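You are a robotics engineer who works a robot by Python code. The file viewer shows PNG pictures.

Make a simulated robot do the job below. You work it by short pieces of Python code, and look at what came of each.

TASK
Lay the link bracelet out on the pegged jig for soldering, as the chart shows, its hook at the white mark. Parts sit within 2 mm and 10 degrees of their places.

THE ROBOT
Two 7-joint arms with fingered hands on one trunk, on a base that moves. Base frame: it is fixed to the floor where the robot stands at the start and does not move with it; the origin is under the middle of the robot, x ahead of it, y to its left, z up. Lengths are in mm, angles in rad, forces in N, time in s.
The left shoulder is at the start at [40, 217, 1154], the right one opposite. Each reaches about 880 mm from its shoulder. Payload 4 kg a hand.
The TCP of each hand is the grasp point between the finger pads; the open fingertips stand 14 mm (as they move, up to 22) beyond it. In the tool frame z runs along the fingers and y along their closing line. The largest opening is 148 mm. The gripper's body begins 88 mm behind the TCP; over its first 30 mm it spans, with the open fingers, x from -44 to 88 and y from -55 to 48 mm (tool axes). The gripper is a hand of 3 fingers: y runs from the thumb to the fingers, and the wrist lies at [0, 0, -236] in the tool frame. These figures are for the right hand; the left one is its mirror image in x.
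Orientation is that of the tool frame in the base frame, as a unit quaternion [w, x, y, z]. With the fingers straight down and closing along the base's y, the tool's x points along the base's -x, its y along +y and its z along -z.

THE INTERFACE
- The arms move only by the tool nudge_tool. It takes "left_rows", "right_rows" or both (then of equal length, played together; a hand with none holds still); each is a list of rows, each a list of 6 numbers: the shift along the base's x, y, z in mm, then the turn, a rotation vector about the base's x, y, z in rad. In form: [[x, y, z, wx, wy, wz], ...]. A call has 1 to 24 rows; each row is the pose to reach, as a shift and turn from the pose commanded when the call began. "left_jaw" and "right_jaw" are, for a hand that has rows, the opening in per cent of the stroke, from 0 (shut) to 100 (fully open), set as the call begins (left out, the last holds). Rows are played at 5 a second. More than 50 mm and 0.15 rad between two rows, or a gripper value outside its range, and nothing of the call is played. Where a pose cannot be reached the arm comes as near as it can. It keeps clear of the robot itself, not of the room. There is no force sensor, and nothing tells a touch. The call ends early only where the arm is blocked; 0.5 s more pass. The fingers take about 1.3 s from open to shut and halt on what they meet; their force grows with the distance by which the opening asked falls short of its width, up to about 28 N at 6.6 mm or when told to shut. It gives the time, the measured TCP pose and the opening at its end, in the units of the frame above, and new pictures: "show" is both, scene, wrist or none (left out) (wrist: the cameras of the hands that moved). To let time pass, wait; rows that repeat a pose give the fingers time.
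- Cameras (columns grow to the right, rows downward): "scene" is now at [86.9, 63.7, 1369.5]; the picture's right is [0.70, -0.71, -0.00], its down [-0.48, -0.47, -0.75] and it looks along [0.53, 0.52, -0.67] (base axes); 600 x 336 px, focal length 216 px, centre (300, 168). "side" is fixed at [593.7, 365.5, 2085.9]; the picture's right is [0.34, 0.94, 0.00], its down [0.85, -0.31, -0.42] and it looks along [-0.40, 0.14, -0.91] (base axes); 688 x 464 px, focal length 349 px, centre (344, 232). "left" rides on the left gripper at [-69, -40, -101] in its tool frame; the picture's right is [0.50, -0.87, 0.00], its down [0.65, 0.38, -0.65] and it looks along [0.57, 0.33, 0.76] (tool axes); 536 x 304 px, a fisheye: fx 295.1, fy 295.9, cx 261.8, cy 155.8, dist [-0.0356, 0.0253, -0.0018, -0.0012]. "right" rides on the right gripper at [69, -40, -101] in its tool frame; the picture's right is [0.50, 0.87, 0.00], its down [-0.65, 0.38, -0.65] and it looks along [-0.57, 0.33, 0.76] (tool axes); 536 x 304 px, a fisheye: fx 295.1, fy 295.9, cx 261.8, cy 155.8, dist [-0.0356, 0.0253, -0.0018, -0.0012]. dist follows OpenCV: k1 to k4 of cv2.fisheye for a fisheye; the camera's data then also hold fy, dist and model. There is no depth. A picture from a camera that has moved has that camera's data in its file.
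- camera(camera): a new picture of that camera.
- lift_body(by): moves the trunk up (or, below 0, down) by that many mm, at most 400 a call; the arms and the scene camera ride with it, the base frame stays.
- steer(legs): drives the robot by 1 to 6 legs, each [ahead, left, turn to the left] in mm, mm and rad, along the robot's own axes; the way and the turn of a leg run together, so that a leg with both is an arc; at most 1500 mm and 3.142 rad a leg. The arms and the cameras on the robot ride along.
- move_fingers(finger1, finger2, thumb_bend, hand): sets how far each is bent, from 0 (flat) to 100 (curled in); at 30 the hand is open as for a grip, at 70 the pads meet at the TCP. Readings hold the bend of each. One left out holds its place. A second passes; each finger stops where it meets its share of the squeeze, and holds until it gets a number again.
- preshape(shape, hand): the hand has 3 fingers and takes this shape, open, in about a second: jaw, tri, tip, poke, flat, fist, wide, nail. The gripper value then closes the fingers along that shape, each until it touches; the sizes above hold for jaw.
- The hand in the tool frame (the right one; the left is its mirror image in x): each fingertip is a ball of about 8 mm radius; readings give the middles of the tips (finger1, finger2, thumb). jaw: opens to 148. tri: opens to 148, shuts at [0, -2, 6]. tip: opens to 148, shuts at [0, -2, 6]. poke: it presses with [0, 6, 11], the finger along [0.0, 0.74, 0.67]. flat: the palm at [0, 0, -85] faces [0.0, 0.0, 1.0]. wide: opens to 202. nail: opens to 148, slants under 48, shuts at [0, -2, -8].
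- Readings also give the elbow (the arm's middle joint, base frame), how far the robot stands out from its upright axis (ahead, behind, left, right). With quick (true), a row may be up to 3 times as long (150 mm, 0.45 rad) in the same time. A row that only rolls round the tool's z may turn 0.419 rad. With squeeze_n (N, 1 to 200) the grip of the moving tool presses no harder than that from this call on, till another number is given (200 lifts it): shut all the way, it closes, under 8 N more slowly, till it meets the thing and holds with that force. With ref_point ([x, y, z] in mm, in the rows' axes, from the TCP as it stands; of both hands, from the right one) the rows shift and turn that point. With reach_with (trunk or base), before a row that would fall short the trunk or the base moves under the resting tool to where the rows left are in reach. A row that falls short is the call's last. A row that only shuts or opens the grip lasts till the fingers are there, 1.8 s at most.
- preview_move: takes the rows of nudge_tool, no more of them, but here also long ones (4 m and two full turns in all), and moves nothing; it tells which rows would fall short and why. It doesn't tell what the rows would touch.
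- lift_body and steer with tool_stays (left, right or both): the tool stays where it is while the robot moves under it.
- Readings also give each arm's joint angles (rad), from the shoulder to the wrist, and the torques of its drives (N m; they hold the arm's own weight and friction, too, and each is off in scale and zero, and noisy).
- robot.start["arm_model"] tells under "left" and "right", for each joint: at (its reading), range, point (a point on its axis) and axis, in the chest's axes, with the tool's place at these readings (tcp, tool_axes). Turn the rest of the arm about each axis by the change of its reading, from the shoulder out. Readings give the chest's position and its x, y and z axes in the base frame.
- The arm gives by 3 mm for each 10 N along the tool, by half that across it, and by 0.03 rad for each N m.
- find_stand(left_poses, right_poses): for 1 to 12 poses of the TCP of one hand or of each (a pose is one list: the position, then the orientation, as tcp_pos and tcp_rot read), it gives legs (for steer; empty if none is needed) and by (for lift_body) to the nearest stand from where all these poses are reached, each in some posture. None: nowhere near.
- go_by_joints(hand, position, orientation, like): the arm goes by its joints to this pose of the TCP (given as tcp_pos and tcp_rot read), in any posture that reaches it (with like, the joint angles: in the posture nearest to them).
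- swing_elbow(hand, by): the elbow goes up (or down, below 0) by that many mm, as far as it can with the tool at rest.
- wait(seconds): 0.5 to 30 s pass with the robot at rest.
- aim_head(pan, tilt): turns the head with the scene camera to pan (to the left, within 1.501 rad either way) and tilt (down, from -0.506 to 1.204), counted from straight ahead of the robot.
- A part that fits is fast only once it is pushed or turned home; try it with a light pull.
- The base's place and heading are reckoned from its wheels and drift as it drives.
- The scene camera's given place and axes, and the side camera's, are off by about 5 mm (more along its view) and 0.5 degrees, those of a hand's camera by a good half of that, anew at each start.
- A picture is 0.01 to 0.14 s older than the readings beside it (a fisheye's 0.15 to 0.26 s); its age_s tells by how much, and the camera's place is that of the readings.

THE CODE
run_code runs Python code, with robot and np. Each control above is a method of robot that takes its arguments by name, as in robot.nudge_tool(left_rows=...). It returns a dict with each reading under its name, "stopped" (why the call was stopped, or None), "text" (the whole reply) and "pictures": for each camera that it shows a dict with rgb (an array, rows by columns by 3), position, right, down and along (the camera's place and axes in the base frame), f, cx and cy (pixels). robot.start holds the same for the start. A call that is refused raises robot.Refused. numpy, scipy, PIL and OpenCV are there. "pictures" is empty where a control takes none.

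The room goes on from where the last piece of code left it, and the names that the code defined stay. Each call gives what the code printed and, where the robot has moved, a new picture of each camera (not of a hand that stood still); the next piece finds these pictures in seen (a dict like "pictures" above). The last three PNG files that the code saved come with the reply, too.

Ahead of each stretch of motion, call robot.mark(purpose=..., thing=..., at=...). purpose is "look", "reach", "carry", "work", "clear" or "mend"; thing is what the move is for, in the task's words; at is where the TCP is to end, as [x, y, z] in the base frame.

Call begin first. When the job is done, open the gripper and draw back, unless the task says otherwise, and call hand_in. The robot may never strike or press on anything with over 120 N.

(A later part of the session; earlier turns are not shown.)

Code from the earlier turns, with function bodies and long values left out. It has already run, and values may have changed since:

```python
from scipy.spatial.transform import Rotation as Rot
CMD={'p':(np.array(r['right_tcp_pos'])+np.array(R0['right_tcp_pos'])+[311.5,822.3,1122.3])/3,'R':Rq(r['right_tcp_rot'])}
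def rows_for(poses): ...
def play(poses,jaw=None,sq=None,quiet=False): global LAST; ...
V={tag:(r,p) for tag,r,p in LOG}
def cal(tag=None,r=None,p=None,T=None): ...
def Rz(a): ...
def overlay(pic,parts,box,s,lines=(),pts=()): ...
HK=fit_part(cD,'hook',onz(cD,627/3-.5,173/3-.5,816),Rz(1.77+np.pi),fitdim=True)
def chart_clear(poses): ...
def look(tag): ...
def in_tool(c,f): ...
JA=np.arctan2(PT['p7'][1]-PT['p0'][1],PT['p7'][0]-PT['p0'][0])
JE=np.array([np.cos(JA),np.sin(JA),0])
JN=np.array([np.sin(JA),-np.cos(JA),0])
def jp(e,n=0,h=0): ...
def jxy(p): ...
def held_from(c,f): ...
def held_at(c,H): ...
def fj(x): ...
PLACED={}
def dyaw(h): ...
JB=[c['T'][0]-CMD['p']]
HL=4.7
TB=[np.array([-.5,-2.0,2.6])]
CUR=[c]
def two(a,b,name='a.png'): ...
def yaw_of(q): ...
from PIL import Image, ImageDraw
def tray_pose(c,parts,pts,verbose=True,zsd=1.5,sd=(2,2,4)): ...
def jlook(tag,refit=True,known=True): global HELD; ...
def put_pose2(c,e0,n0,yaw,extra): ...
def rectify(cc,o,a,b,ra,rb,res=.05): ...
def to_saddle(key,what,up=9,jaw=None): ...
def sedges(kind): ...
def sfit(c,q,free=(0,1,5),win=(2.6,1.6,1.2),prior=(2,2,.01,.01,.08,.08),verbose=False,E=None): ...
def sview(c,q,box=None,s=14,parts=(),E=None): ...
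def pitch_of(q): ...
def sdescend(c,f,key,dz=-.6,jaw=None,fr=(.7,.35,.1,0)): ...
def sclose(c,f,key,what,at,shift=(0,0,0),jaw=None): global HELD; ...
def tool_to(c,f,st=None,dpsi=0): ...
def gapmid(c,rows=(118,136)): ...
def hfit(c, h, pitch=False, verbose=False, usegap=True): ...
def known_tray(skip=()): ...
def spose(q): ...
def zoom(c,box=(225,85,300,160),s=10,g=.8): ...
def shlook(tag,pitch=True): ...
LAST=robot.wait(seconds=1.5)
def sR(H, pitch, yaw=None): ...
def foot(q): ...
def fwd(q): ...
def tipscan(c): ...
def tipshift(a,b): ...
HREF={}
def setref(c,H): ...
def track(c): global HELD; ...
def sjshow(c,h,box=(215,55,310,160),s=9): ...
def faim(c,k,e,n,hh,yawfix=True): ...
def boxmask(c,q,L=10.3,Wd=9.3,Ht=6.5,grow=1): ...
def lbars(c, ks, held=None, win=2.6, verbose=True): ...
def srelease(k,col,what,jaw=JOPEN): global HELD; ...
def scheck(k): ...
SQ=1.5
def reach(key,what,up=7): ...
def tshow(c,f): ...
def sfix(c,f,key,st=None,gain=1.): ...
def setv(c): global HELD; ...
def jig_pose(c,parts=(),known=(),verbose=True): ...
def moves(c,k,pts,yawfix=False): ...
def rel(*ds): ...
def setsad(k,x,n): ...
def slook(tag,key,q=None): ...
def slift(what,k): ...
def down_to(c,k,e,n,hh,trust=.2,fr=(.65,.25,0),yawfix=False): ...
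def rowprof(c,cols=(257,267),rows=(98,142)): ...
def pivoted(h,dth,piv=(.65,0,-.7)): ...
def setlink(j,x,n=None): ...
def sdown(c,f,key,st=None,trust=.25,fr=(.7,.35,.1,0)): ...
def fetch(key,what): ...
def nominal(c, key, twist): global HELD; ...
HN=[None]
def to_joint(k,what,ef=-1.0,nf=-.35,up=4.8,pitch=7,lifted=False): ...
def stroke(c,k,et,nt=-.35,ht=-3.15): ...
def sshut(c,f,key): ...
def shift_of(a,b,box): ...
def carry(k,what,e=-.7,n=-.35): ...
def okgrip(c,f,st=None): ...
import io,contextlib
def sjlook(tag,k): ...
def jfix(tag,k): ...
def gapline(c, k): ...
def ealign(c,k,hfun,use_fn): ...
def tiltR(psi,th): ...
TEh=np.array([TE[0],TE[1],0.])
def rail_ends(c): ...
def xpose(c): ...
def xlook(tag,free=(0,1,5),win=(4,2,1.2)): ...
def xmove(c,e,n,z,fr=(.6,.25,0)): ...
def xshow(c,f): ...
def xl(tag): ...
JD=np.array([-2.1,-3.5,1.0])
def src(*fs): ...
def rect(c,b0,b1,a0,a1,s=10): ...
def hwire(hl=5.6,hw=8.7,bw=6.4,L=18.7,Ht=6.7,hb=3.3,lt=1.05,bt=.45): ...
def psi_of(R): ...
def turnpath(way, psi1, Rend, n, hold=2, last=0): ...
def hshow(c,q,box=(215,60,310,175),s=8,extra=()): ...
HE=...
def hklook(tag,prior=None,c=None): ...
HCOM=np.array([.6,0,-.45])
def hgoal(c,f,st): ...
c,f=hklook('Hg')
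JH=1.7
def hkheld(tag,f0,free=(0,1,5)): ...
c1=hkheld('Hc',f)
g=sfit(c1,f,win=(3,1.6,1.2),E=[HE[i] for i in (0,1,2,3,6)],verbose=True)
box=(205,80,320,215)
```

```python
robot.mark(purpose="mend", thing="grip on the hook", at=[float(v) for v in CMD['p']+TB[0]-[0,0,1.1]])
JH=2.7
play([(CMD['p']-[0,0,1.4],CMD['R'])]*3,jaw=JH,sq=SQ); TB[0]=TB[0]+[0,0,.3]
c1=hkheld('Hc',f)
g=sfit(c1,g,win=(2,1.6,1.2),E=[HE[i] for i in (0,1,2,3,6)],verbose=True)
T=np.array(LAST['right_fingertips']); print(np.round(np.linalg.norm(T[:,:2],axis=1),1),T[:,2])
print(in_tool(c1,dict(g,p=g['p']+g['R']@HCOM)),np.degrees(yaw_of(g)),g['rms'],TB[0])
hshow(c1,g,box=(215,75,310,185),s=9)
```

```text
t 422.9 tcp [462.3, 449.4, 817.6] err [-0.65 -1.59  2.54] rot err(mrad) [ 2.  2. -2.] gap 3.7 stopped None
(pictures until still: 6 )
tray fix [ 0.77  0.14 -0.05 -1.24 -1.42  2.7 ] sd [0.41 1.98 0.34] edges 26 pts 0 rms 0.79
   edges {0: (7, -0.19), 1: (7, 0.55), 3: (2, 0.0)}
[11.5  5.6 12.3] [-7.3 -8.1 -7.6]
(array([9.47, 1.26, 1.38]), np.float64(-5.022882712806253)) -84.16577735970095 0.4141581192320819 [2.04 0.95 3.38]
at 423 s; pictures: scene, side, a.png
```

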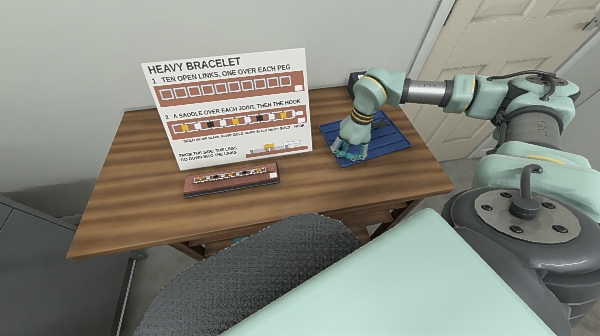

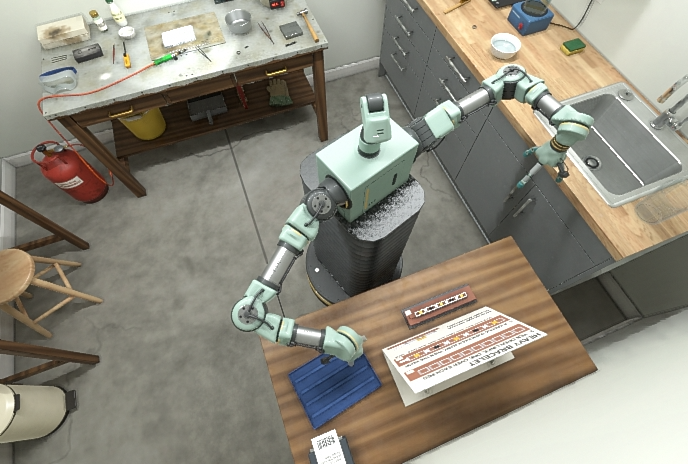

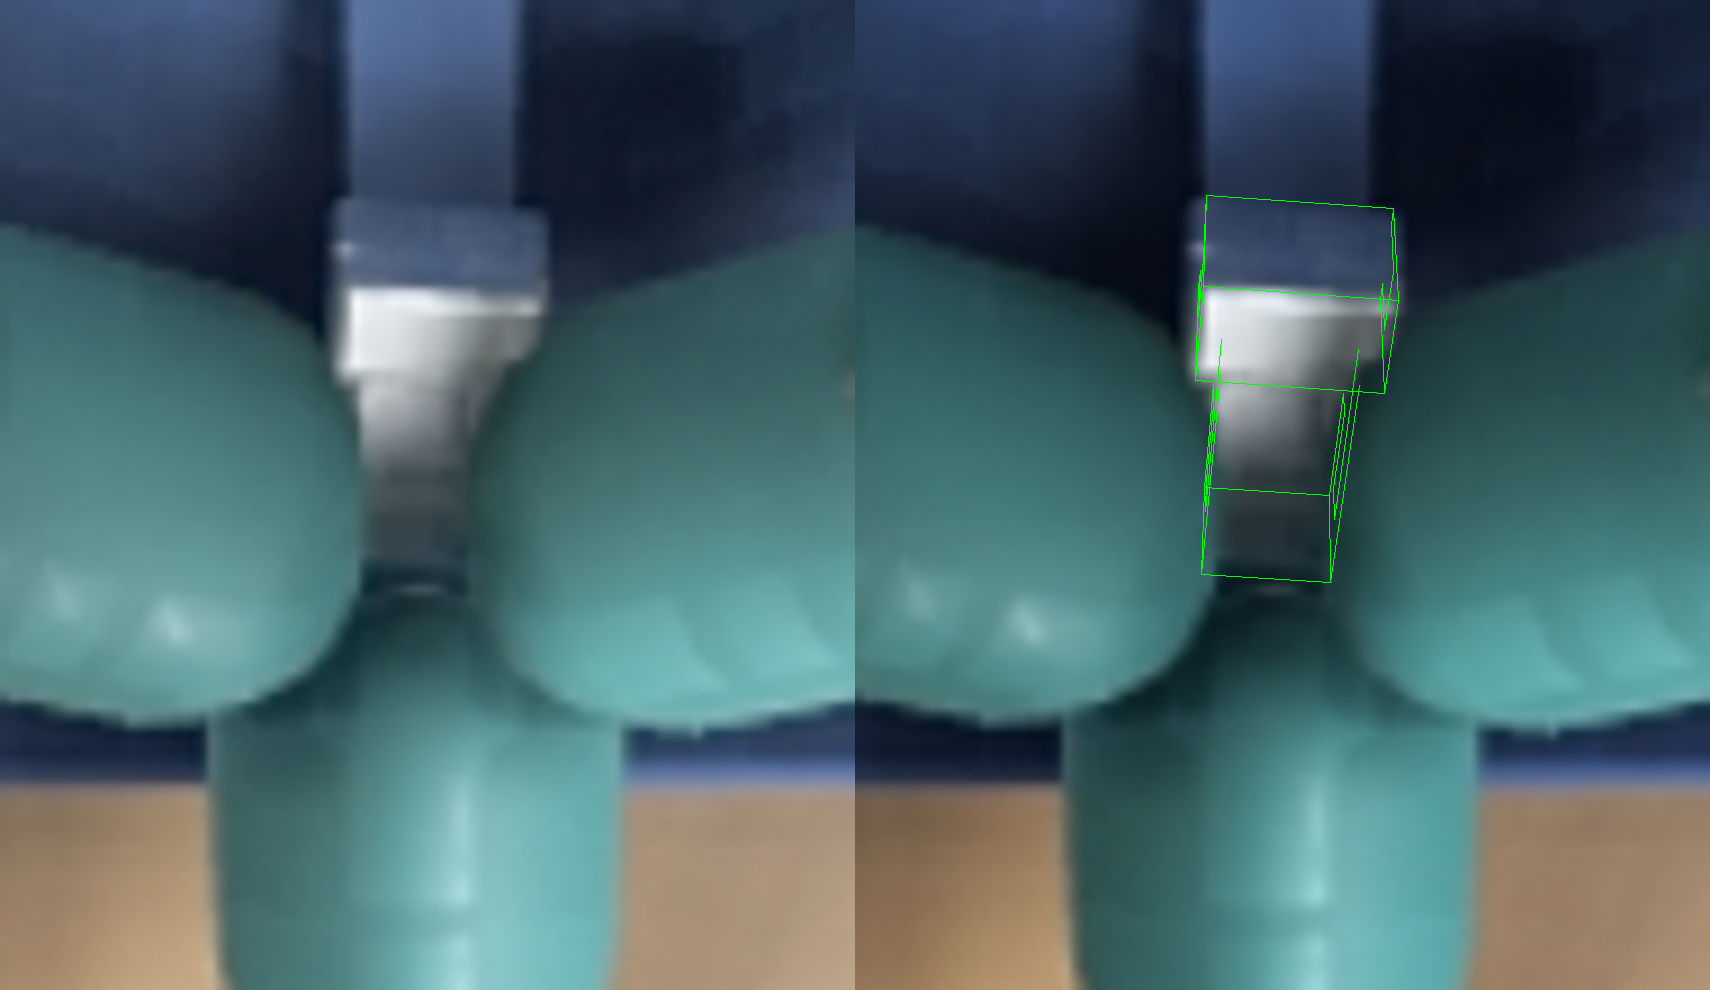

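```python
cg=c1; HG=dict(g); H0=held_from(c1,g); H0['col']='silver'; HN[0]=c1['T'][1].T@Rz(yaw_of(f)); scan0=tipscan(c1)
robot.mark(purpose="carry", thing="the hook", at=[float(v) for v in jp(-22,0,11)])
P0=CMD['p'].copy(); play([(P0+[0,0,a],CMD['R']) for a in (1.5,3.5,5)]); TB[0]=TB[0]-[0,0,.8]
c1=hkheld('Hl',f); h=held_at(c1,H0)
g=sfit(c1,h,free=(0,1,5),win=(2,1.6,1.2),E=[HE[i] for i in (0,1,2,3)],verbose=True)
print(in_tool(c1,dict(g,p=g['p']+g['R']@HCOM)),g['p'],np.degrees(yaw_of(g)),g['rms'],TB[0],[np.round(x[:2],2).tolist() for x,n,m in tipshift(scan0,tipscan(c1))])
box=(225,85,300,160)
Image.fromarray(np.hstack([np.array(zoom(cg,box,8,.65)),np.array(zoom(c1,box,8,.65)),np.array(overlay(c1,[],box,8,lines=[g['p']+l@g['R'].T for l in hwire(hw=9.3)]))])).save('a.png')
```

```text
t 424.1 tcp [461.4, 450.4, 821.2] err [-1.55 -0.59  1.14] rot err(mrad) [ 2.  2. -2.] gap 4.8 stopped None
tray fix [-0.68 -0.12 -0.19 -0.98 -2.09  1.92] sd [0.41 1.98 0.36] edges 25 pts 0 rms 0.74
   edges {0: (7, -0.06), 1: (7, 0.04), 2: (1, -0.51), 3: (2, 0.17)}
(array([9.79, 1.07, 1.34]), np.float64(0.9020309326586492)) [464.91 442.87 820.22] -78.33329189293337 0.24346799224482885 [1.36 0.83 2.39] [[-0.07, -0.3], [-0.25, -0.91]]
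at 424 s; pictures: scene, right, side, a.png
```

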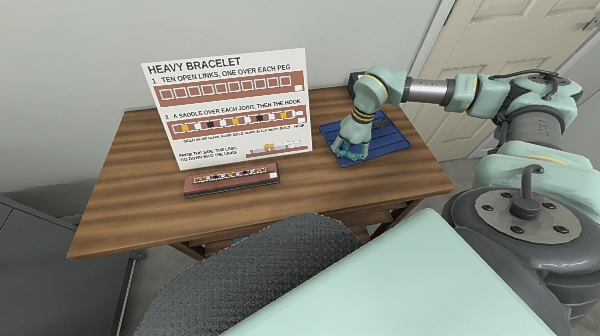

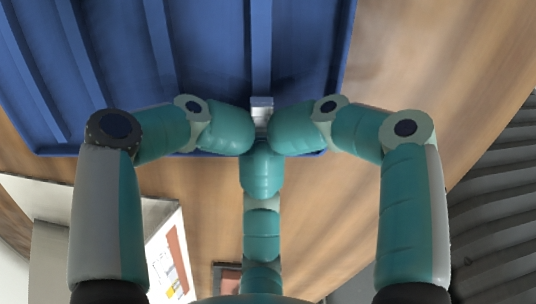

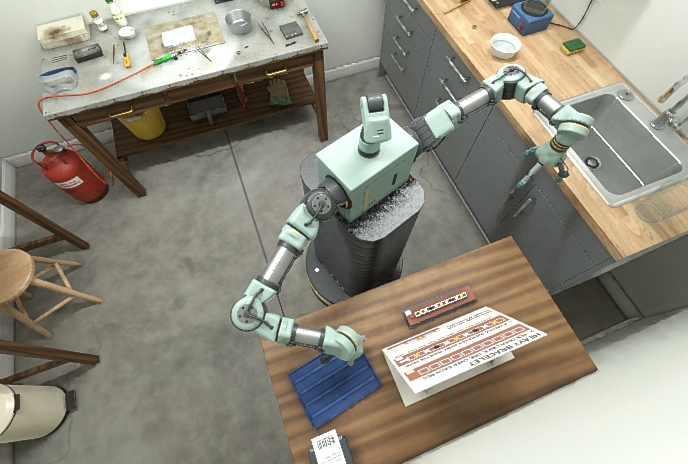

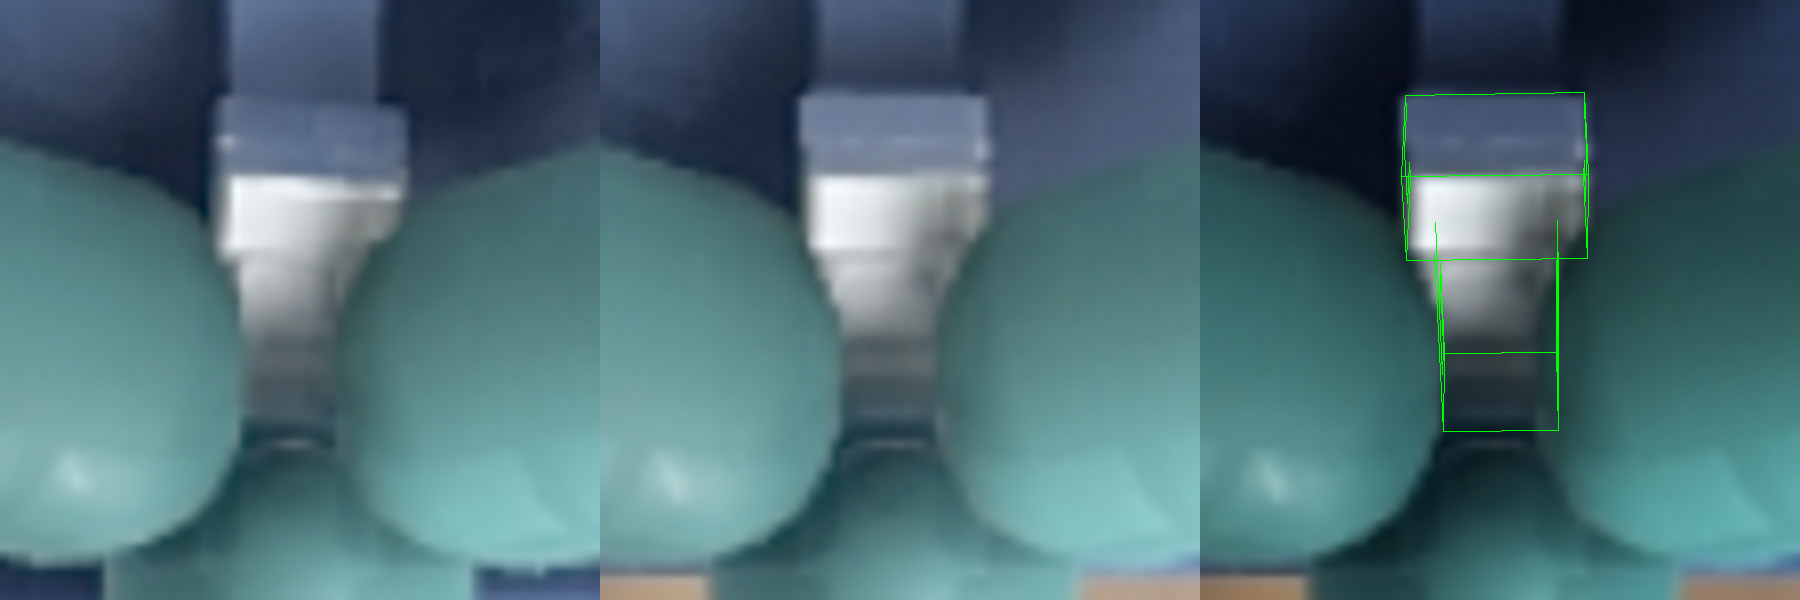

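```python
g['col']='silver'; HELD=held_from(c1,dict(g,R=Rz(yaw_of(f)))); setref(c1,HELD); cl=c1
HFT=np.array([6.55,0,-6.7]); BAR=lambda: jxy(PLACED['L0']['p'])[0]-9.35+1.275
Rt=Rz(JA)@Rot.from_rotvec([0,-np.radians(4),0]).as_matrix()@HELD['R'].T
pt=jp(BAR()-1.4,.1,HL+6.5)-Rt@(HELD['p']+HELD['R']@HFT); print(BAR(),pt,np.degrees(psi_of(Rt)),Rt[:,2])
pc=pt-JD
ps=turnpath([CMD['p']+[0,0,15],[456,478,858],[432,560,870],[431,640,868],pc+[0,-14,22],pc+[0,0,9],pc],psi_of(Rt),Rt,24,hold=1,last=1)
print([round(chart_clear([p])) for p in ps]); print(np.round([p[0] for p in ps],0).tolist(), max(np.linalg.norm(Rot.from_matrix(b[1]@a[1].T).as_rotvec()) for a,b in zip(ps,ps[1:])))
print(robot.preview_move(right_rows=rows_for(ps))['text'])
```

```text
-7.2250000000000245 [434.26 684.72 841.63] 91.14450873220768 [ 0.   -0.07 -1.  ]
[61, 70, 86, 77, 64, 48, 36, 31, 38, 36, 36, 38, 41, 45, 47, 43, 39, 37, 34, 32, 31, 32, 31, 30]
[[463.0, 451.0, 823.0], [463.0, 452.0, 827.0], [462.0, 455.0, 833.0], [461.0, 459.0, 840.0], [459.0, 465.0, 847.0], [457.0, 475.0, 851.0], [453.0, 487.0, 855.0], [449.0, 500.0, 860.0], [445.0, 515.0, 863.0], [441.0, 530.0, 865.0], [438.0, 547.0, 867.0], [435.0, 564.0, 868.0], [433.0, 582.0, 869.0], [432.0, 599.0, 869.0], [432.0, 615.0, 868.0], [432.0, 631.0, 867.0], [433.0, 645.0, 866.0], [434.0, 658.0, 865.0], [435.0, 669.0, 862.0], [436.0, 677.0, 858.0], [436.0, 683.0, 853.0], [436.0, 687.0, 848.0], [436.0, 688.0, 844.0], [436.0, 688.0, 841.0]] 0.14163063380081947
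every row is in reach
right fingertips at the last pose, as now bent (base frame): [[446.0, 693.0, 850.0], [436.0, 682.0, 851.0], [425.0, 693.0, 850.0]]
at 424 s; pictures: scene, side
```

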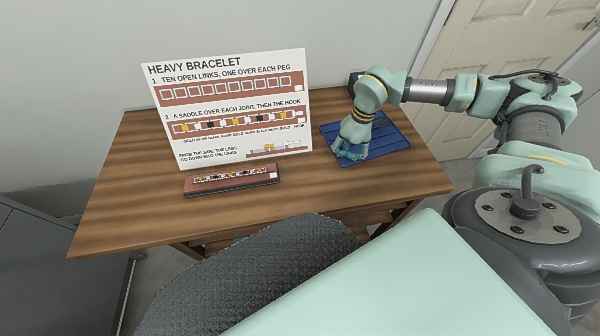

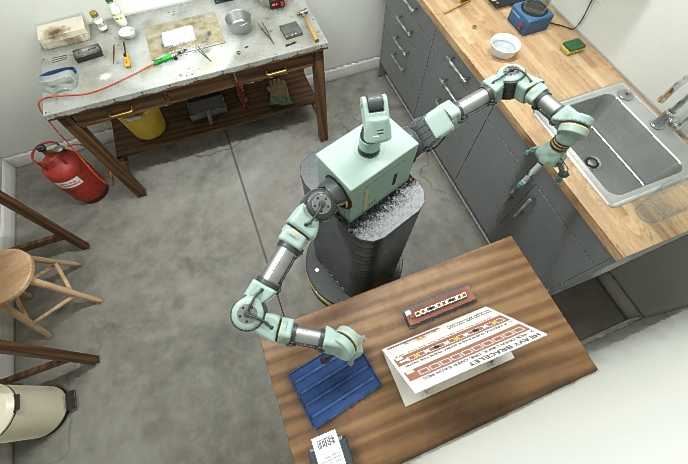

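```python
play(ps); JB[0]=JD.copy(); HK0=HK; HK=None
def hjlook(tag):
    global HELD
    with contextlib.redirect_stdout(io.StringIO()): c=jlook(tag,refit=False)
    c=ealign(c,-1,lambda cc:held_at(cc,HELD),lambda j:j>=0)
    h=held_at(c,HELD); g=sfit(c,h,free=(0,1,5),win=(2,1.6,1.2),E=[HE[i] for i in (0,1,2,3)],verbose=True)
    for nm,q in (('carried',h),('fitted',g)):
        print(nm,'foot e,n,h',np.round(jxy(q['p']+q['R']@HFT)-[BAR(),0,HL],2),'yaw',round(dyaw(q),1),'pitch',round(np.degrees(np.arcsin(q['R'][2,0])),1),'roll',round(np.degrees(np.arcsin(q['R'][2,1])),1))
    print('tips',[np.round(x[:2],2).tolist() for x,n,m in tipshift(HREF['scan'],tipscan(c))],LAST['right_finger_gap'])
    return c,h,g
def hjshow(c,g,box=(215,50,310,155),s=9):
    two(zoom(c,box,s),overlay(c,[q for q in PLACED.values() if np.linalg.norm(q['p']-g['p'])<50],box,s,lines=[g['p']+l@g['R'].T for l in hwire(hw=9.3)]))
c,h,g=hjlook('hover'); hjshow(c,g)
```

```text
t 429.8 tcp [437.4, 687.6, 842.2] err [ 1.04 -0.62  1.57] rot err(mrad) [-9. -0. -3.] gap 3.7 stopped None
   gap behind [-0.65  1.72]   links seen {0: 0.74, 1: 0.43} stored {0: 0.85, 1: 0.63} 27 true-cmd [-1.33 -2.1   0.12]
   edges {0: (5, 0.17), 1: (6, -0.16), 2: (1, -0.71), 3: (1, 0.66)}
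carried foot e,n,h [-0.07  0.93  5.52] yaw -0.1 pitch 3.6 roll 0.1
fitted foot e,n,h [-0.27  0.81  5.52] yaw 6.7 pitch 3.6 roll 0.1
tips [[0.75, -0.39], [-1.65, -0.25]] 3.7
at 430 s; pictures: scene, right, side, a.png
```

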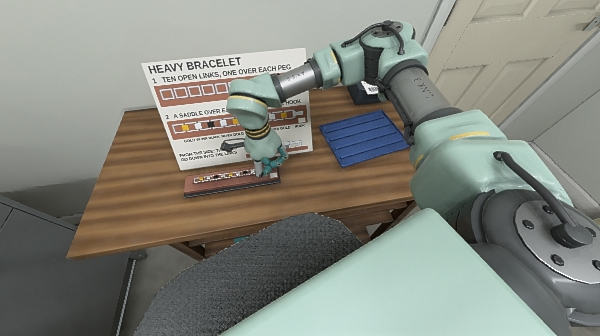

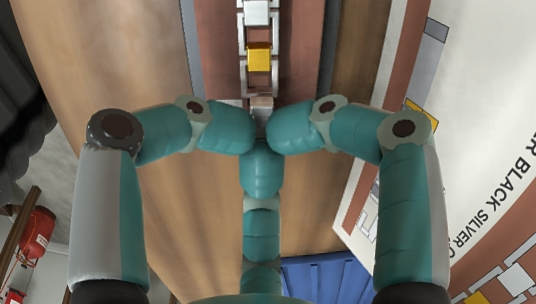

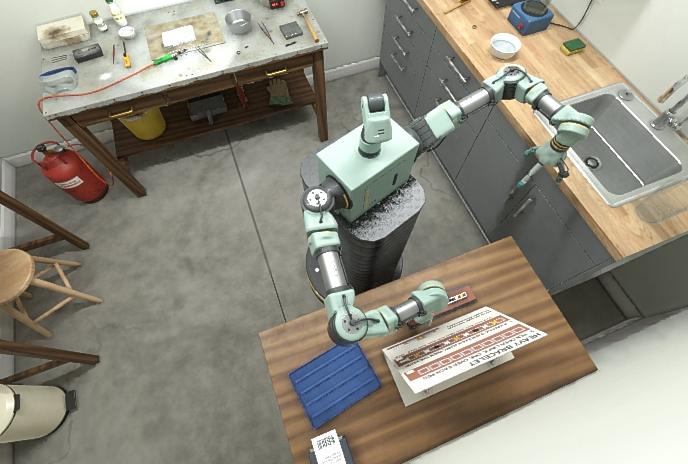

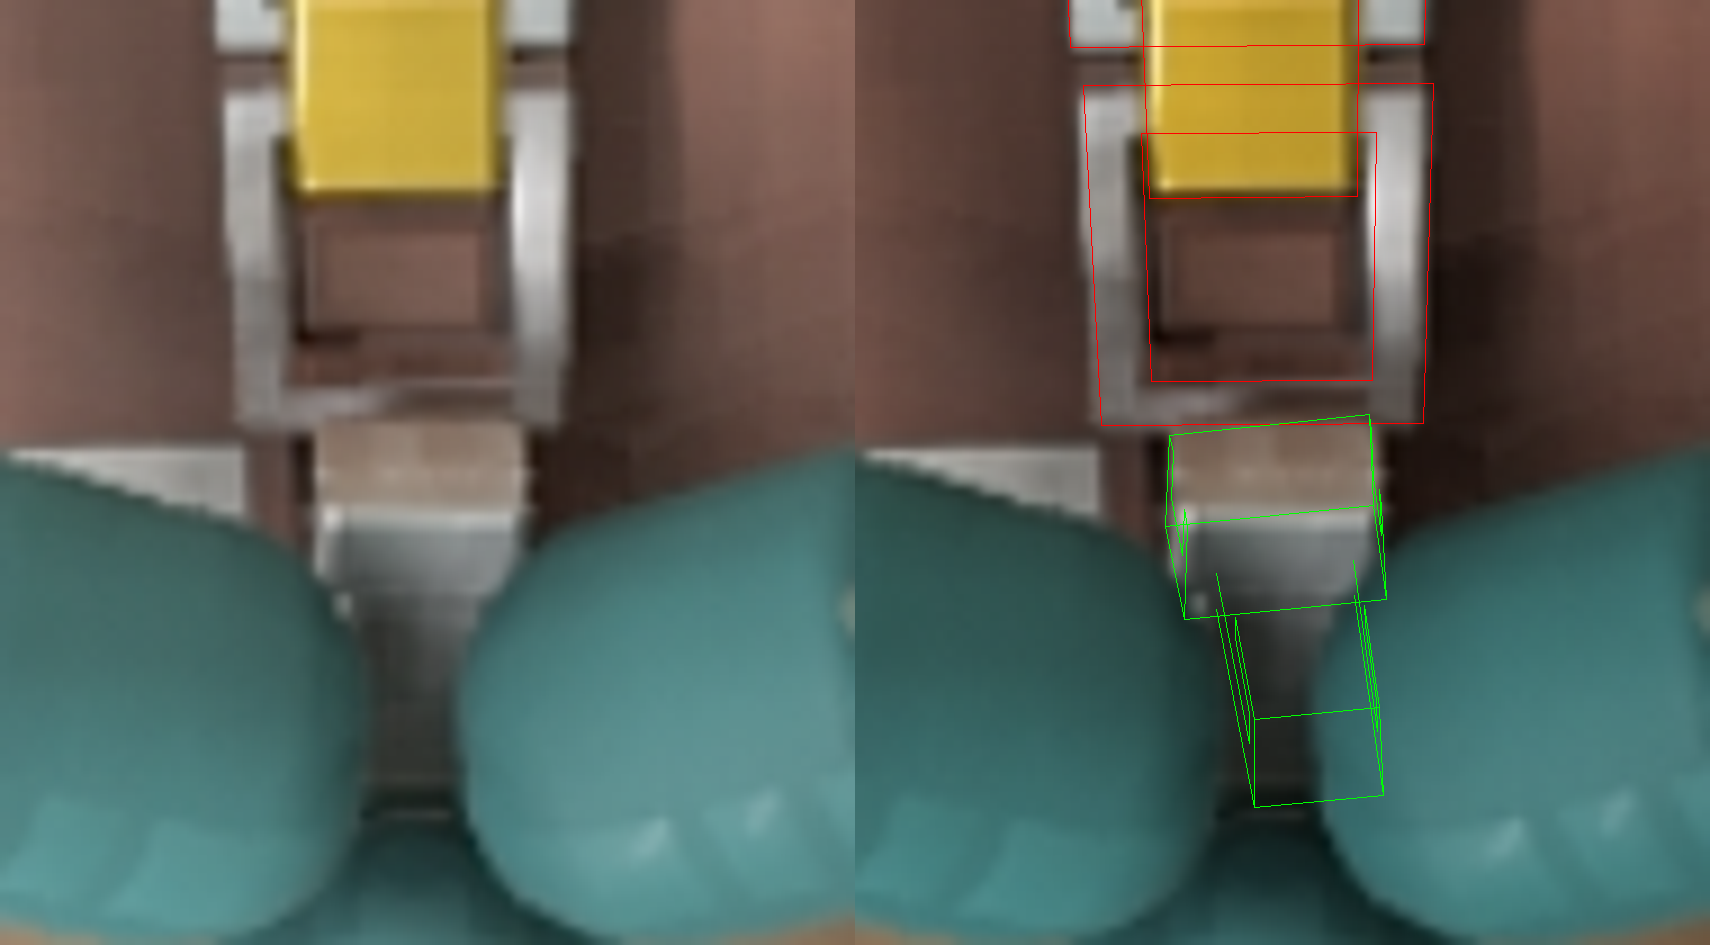

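```python
rel((-.1,-.15,-1.7),(-.1,-.25,-3.6),(-.1,-.25,-4.6))
c,h,g=hjlook('near'); hjshow(c,h)
```

```text
gap behind [-0.63  1.72]   links seen {0: 0.51, 1: 0.49} stored {0: 0.85, 1: 0.63} 21 true-cmd [-2.47 -2.13  0.77]
   edges {0: (7, -0.18), 1: (7, 0.37), 2: (1, -0.69), 3: (2, 0.19)}
carried foot e,n,h [-0.18 -0.43  1.57] yaw -0.1 pitch 3.6 roll -0.1
fitted foot e,n,h [-0.48 -0.4   1.57] yaw -6.3 pitch 3.6 roll -0.1
tips [[1.09, -0.31], [-0.79, 0.9]] 4.0
at 432 s; pictures: scene, right, side, a.png
```

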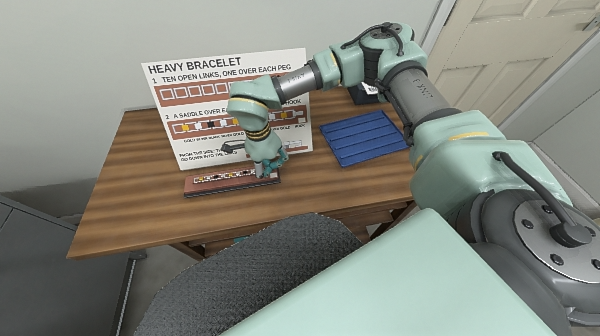

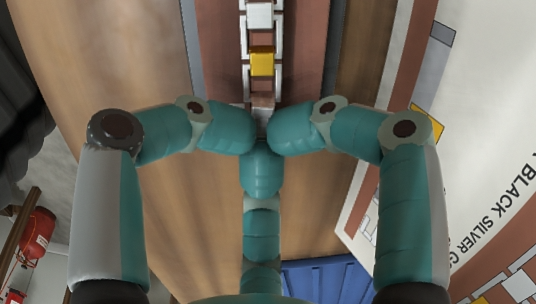

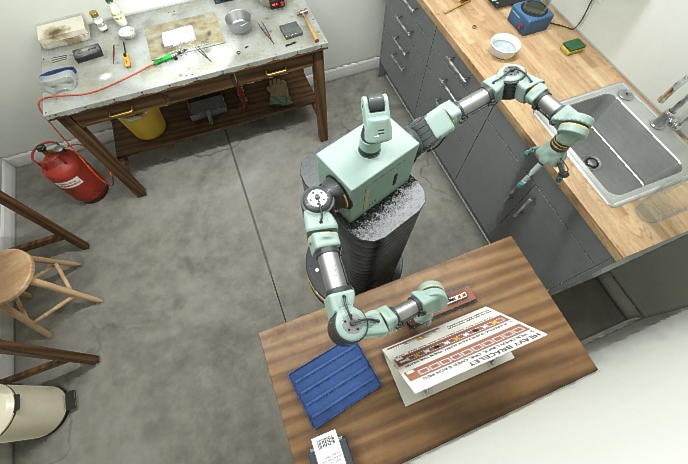

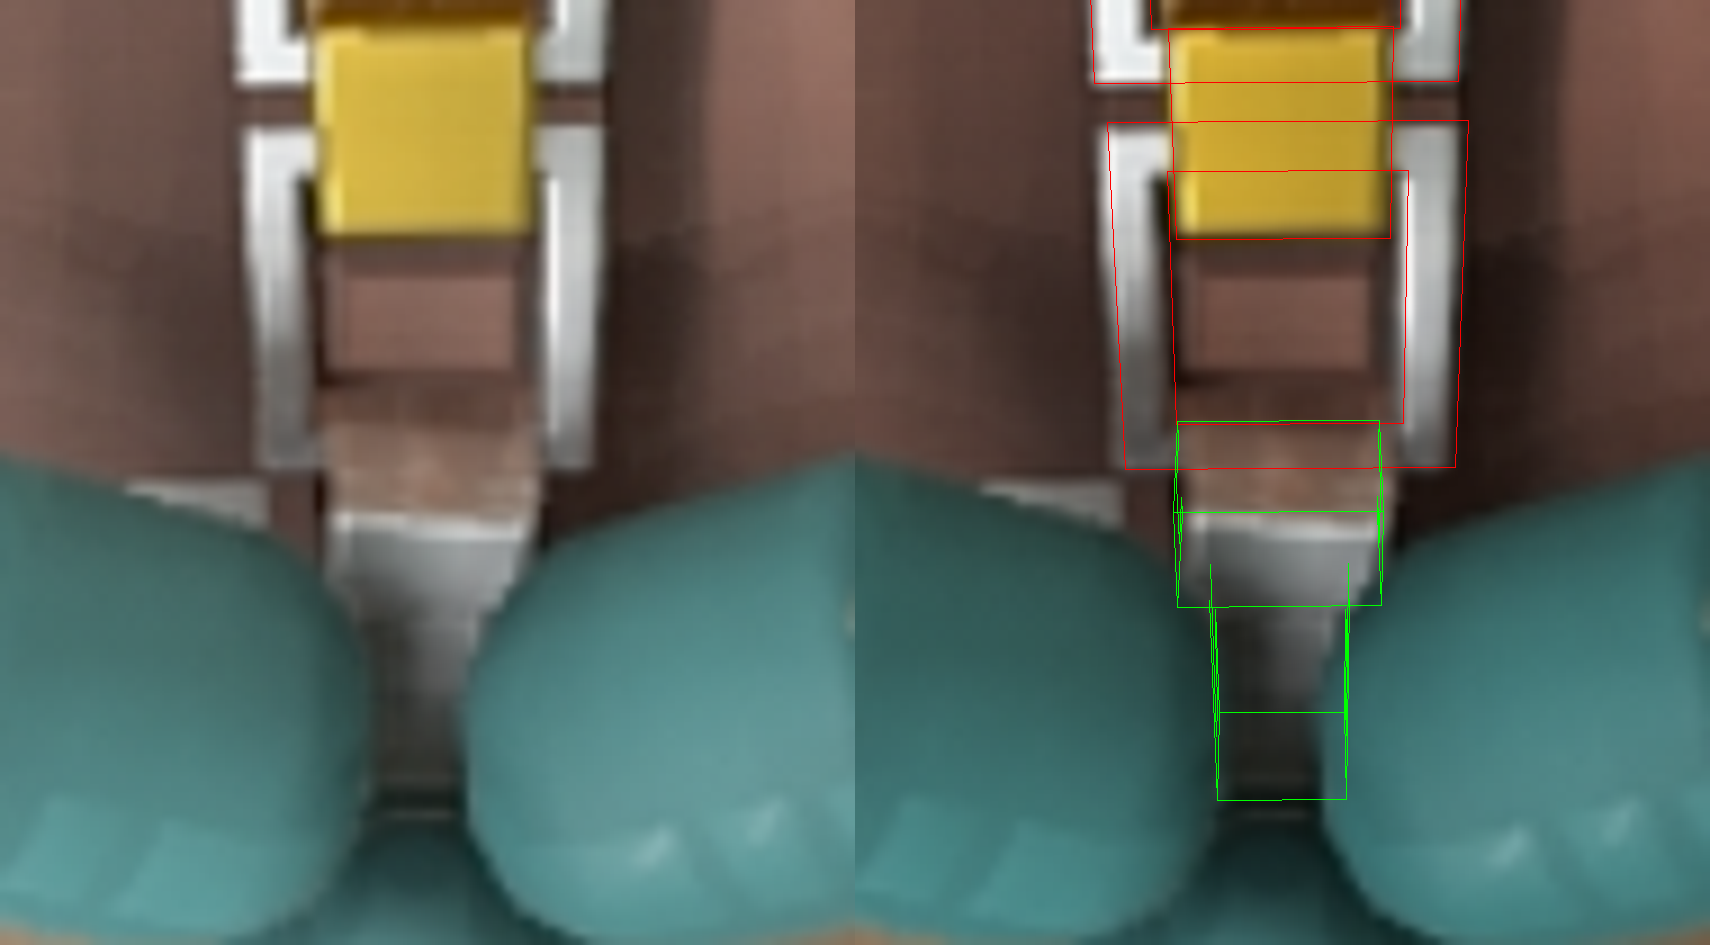

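```python
tags=list(V)[-3:]; print(tags)
box=(240,88,284,145)
Image.fromarray(np.hstack([np.array(zoom(cal(t),box,14,.7)) for t in tags])).save('a.png')
for t in tags:
    x=V[t][1]['rgb'].astype(float).mean(2); 
    print(t)
    for col in (253,256,259,262,265,268,271):
        y=x[92:114,col]; gq=np.gradient(y); i=np.argmax(gq[1:9])+1; j=np.argmax(gq[11:18])+11
        sub=lambda i:92+i+.5*(gq[i-1]-gq[i+1])/(gq[i-1]-2*gq[i]+gq[i+1])
        print('  ',col,round(sub(i),2),round(sub(j),2),end=';')
    print()
```

```text
['254Hl', '255hover', '256near']
254Hl
   253 96.06 106.71;   256 96.17 106.71;   259 96.27 106.73;   262 96.26 106.66;   265 96.25 106.02;   268 96.29 105.82;   271 96.63 106.08;
255hover
   253 92.03 105.25;   256 91.5 105.27;   259 96.41 105.6;   262 96.0 105.81;   265 96.19 105.94;   268 96.1 105.93;   271 96.66 105.85;
256near
   253 96.5 106.11;   256 96.7 106.16;   259 97.12 106.51;   262 97.41 106.77;   265 97.37 107.01;   268 97.82 107.59;   271 98.12 107.69;
at 432 s; pictures: a.png
```

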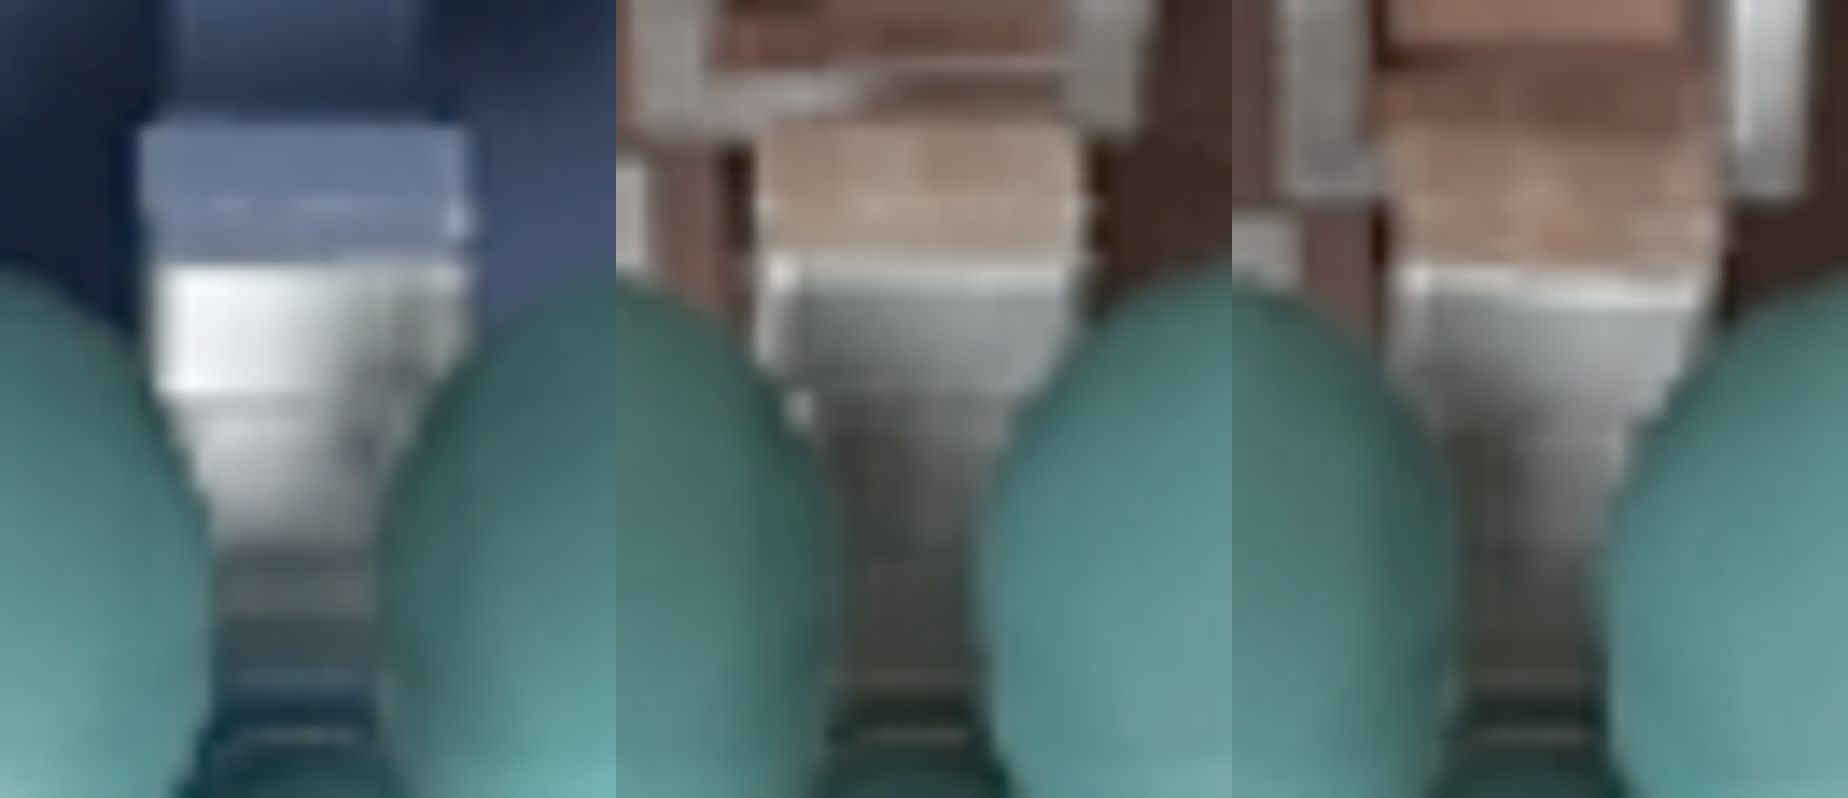

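```python
P0=CMD['p'].copy(); R0_=CMD['R'].copy()
play([(P0+(JN*.25-JE*.15)*a+[0,0,-1.8*b],Rz(np.radians(2.5*a))@R0_) for a,b in ((.7,.25),(1,.65),(1,1))],quiet=True)
def hedge(c):
    x=c['rgb'].astype(float).mean(2); out=[]
    for col in range(254,271,2):
        y=x[90:118,col-1:col+2].mean(1); gq=np.gradient(y); j=np.argmax(gq[12:24])+12
        out.append((col,90+j+.5*(gq[j-1]-gq[j+1])/(gq[j-1]-2*gq[j]+gq[j+1])))
    o=np.array(out); a=np.polyfit(o[:,0]-262,o[:,1],1); print('top front edge row',round(a[1],2),'slope deg',round(np.degrees(np.arctan(a[0])),1))
c,h,g=hjlook('in'); hedge(c); hjshow(c,h)
```

```text
gap behind [-0.6   1.72]   links seen {0: 1.03, 1: 0.37} stored {0: 0.85, 1: 0.63} 17 true-cmd [-2.21 -2.14  1.08]
   edges {0: (7, -0.02), 1: (1, 0.28), 2: (1, -0.87), 3: (2, 0.27)}
carried foot e,n,h [-0.27 -0.6   0.15] yaw 2.3 pitch 3.9 roll -0.1
fitted foot e,n,h [-0.22 -0.94  0.15] yaw 0.6 pitch 3.9 roll -0.1
tips [[1.21, -0.26], [-1.08, -0.06]] 3.7
top front edge row 106.05 slope deg 1.0
at 433 s; pictures: scene, side, a.png
```

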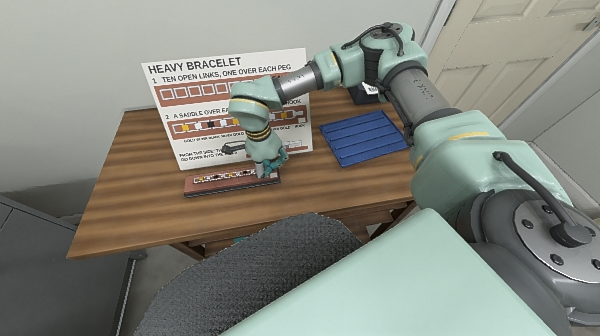

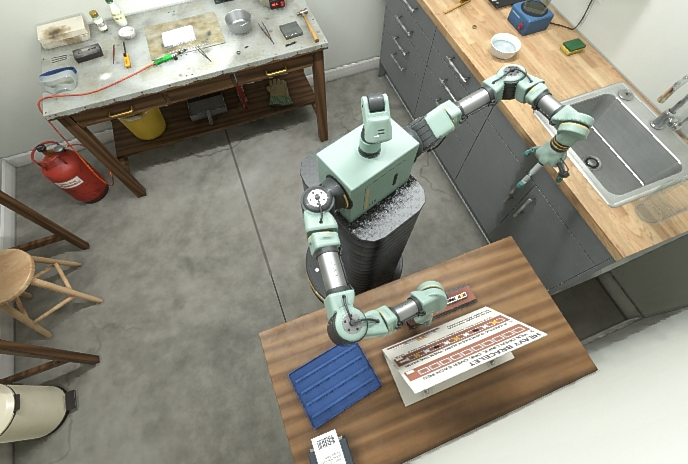

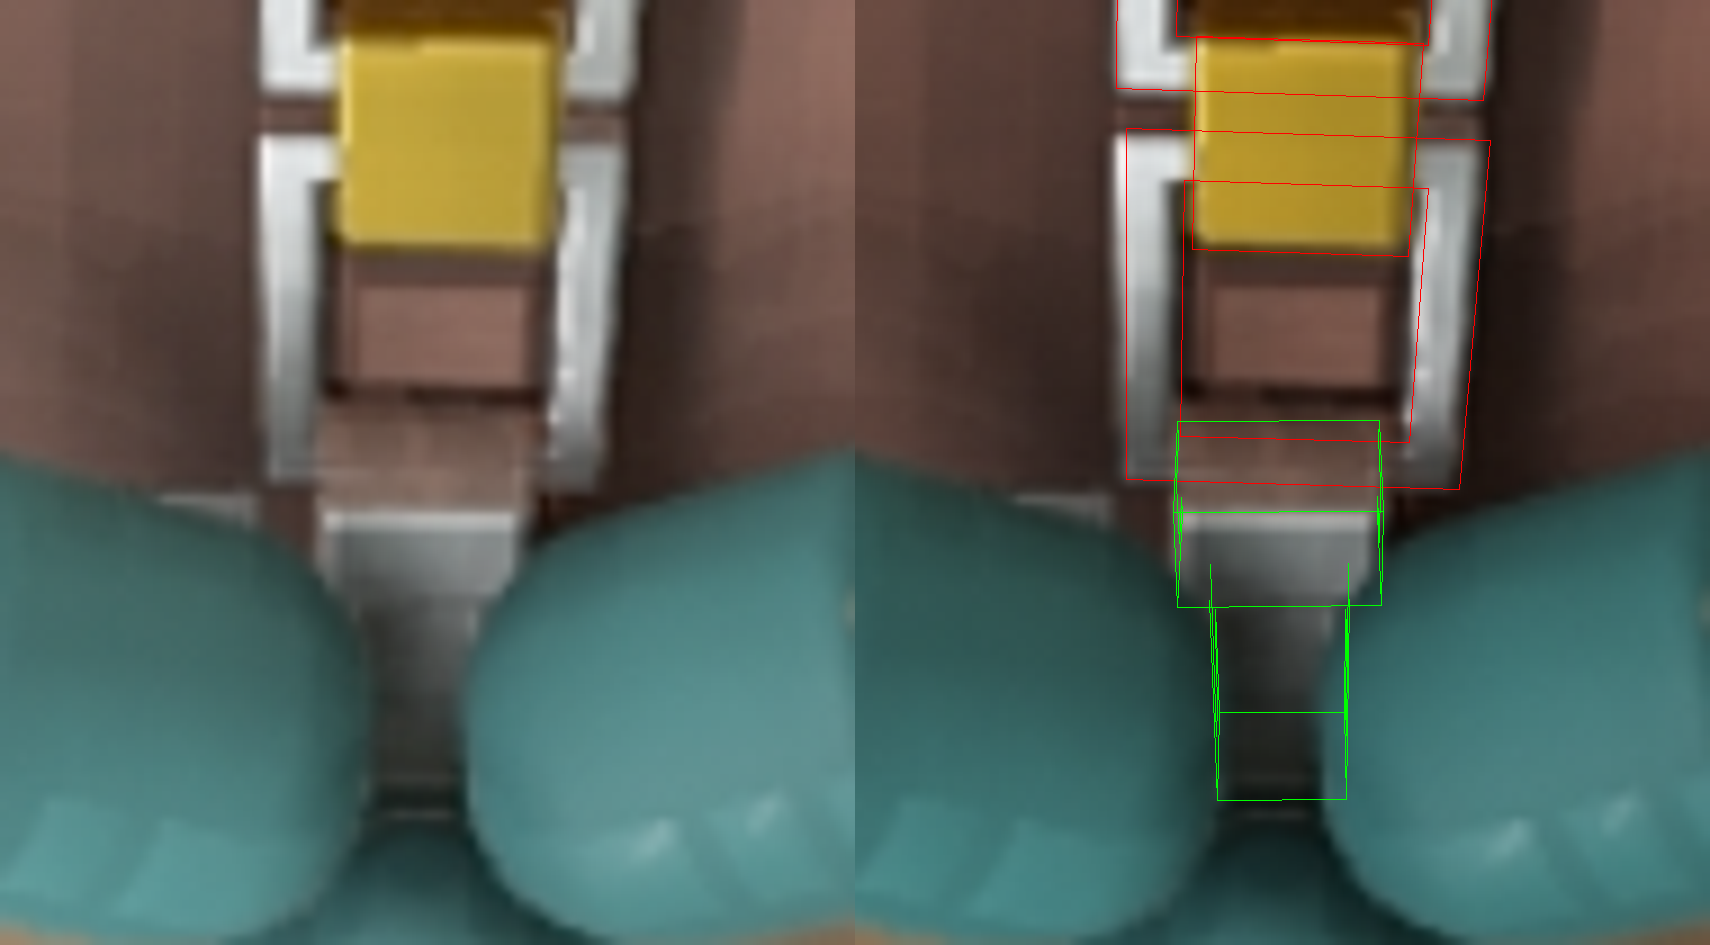

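```python
rel((.15,.45,-.1),(.2,.45,-.8),(.2,.45,-1.7))
c,h,g=hjlook('in'); hedge(c); hjshow(c,h)
```

```text
gap behind [-0.75  1.7 ]   links seen {0: 0.46, 1: 0.57} stored {0: 0.85, 1: 0.63} 13 true-cmd [-1.6  -1.89  1.05]
   edges {0: (7, 0.12), 1: (7, -0.54), 2: (2, -0.59), 3: (2, 0.61)}
carried foot e,n,h [ 0.18  0.48 -1.55] yaw 2.3 pitch 4.0 roll -0.2
fitted foot e,n,h [ 0.2   0.65 -1.55] yaw 0.9 pitch 4.0 roll -0.2
tips [[0.83, 0.39], [-0.78, 1.56]] 3.7
top front edge row 106.49 slope deg 4.5
at 434 s; pictures: scene, side, a.png
```

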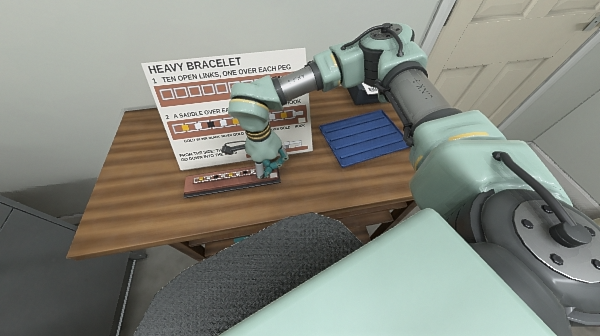

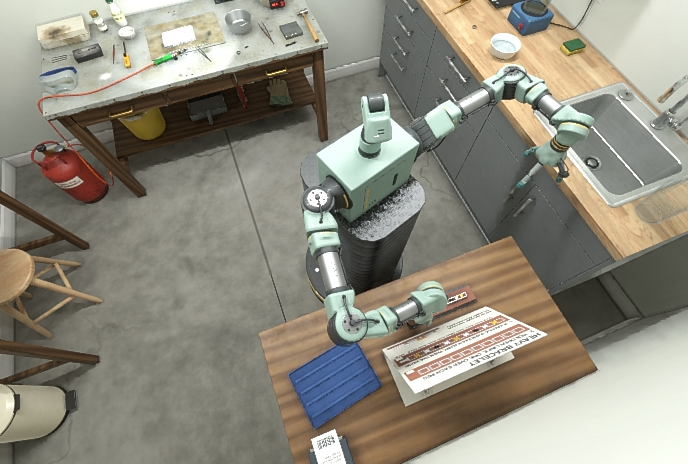

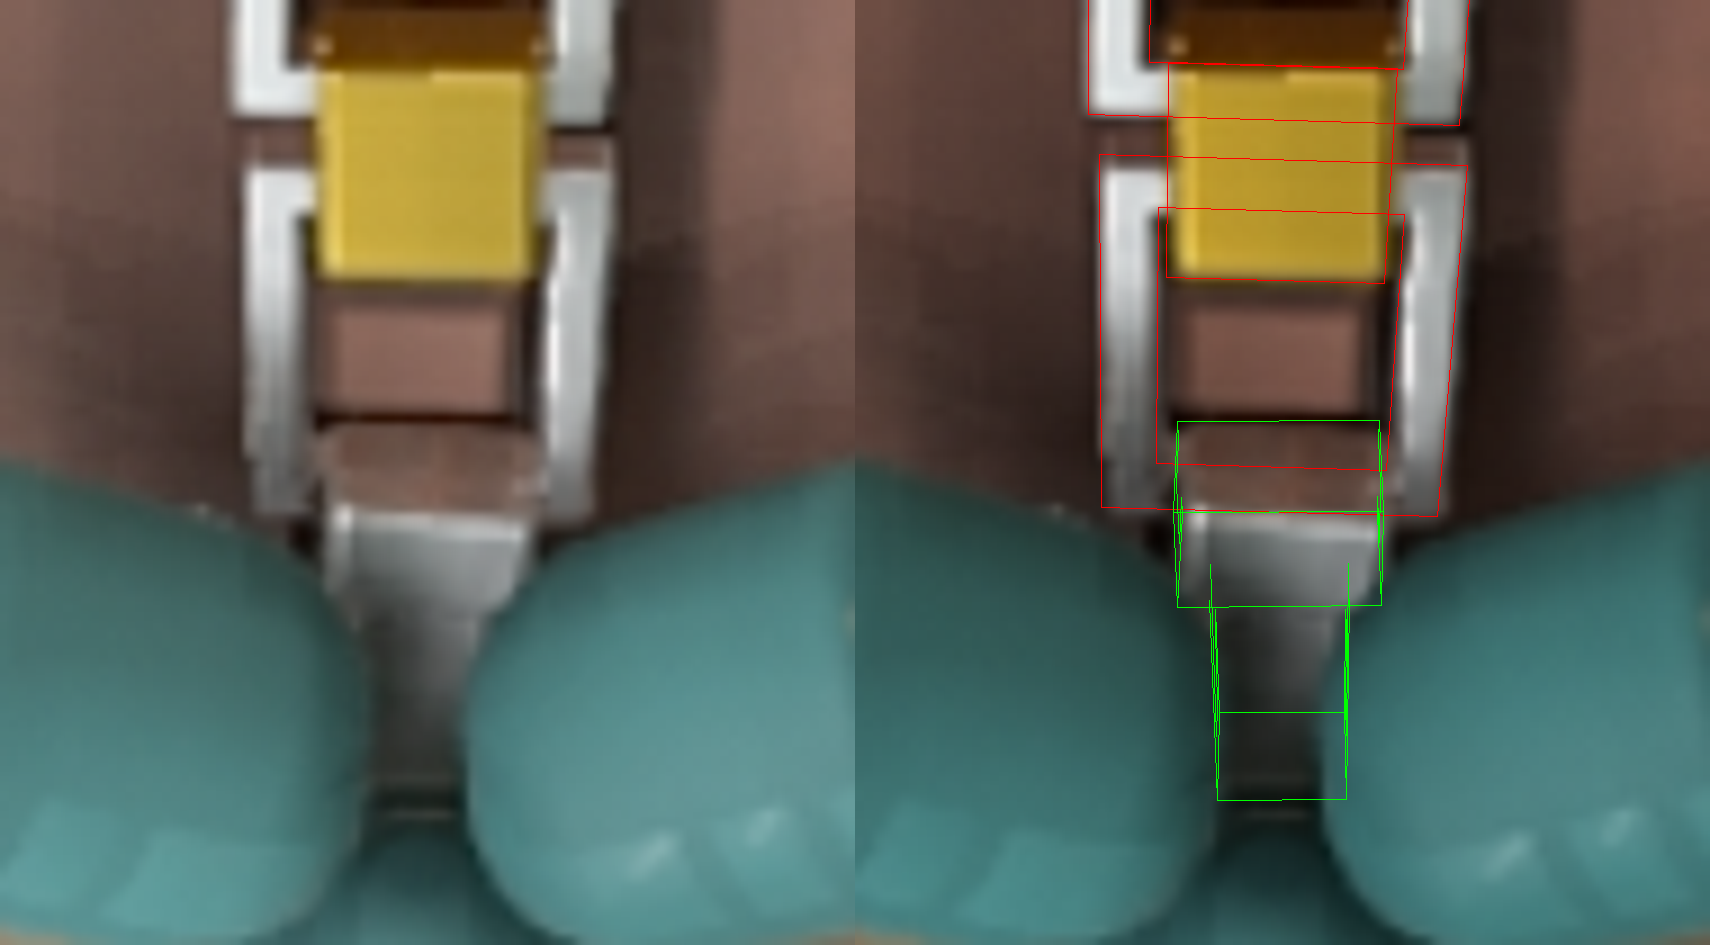

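```python
rel((-.1,-.3,-.7),(-.1,-.45,-1.55))
c,h,g=hjlook('seat'); hedge(c); hjshow(c,h)
```

```text
gap behind [-1.08  1.72]   links seen {0: 0.15, 1: 0.5} stored {0: 0.85, 1: 0.63} 10 true-cmd [-2.62 -1.66  2.05]
   edges {0: (7, -0.08), 1: (6, 0.24), 2: (2, -0.28), 3: (2, 0.23)}
carried foot e,n,h [ 0.35 -1.02 -2.08] yaw 2.3 pitch 4.1 roll -0.1
fitted foot e,n,h [ 0.57 -1.43 -2.08] yaw -3.0 pitch 4.1 roll -0.1
tips [[5.14, 2.1], [-1.94, 1.39]] 3.5
top front edge row 105.87 slope deg 5.7
at 435 s; pictures: scene, side, a.png
```

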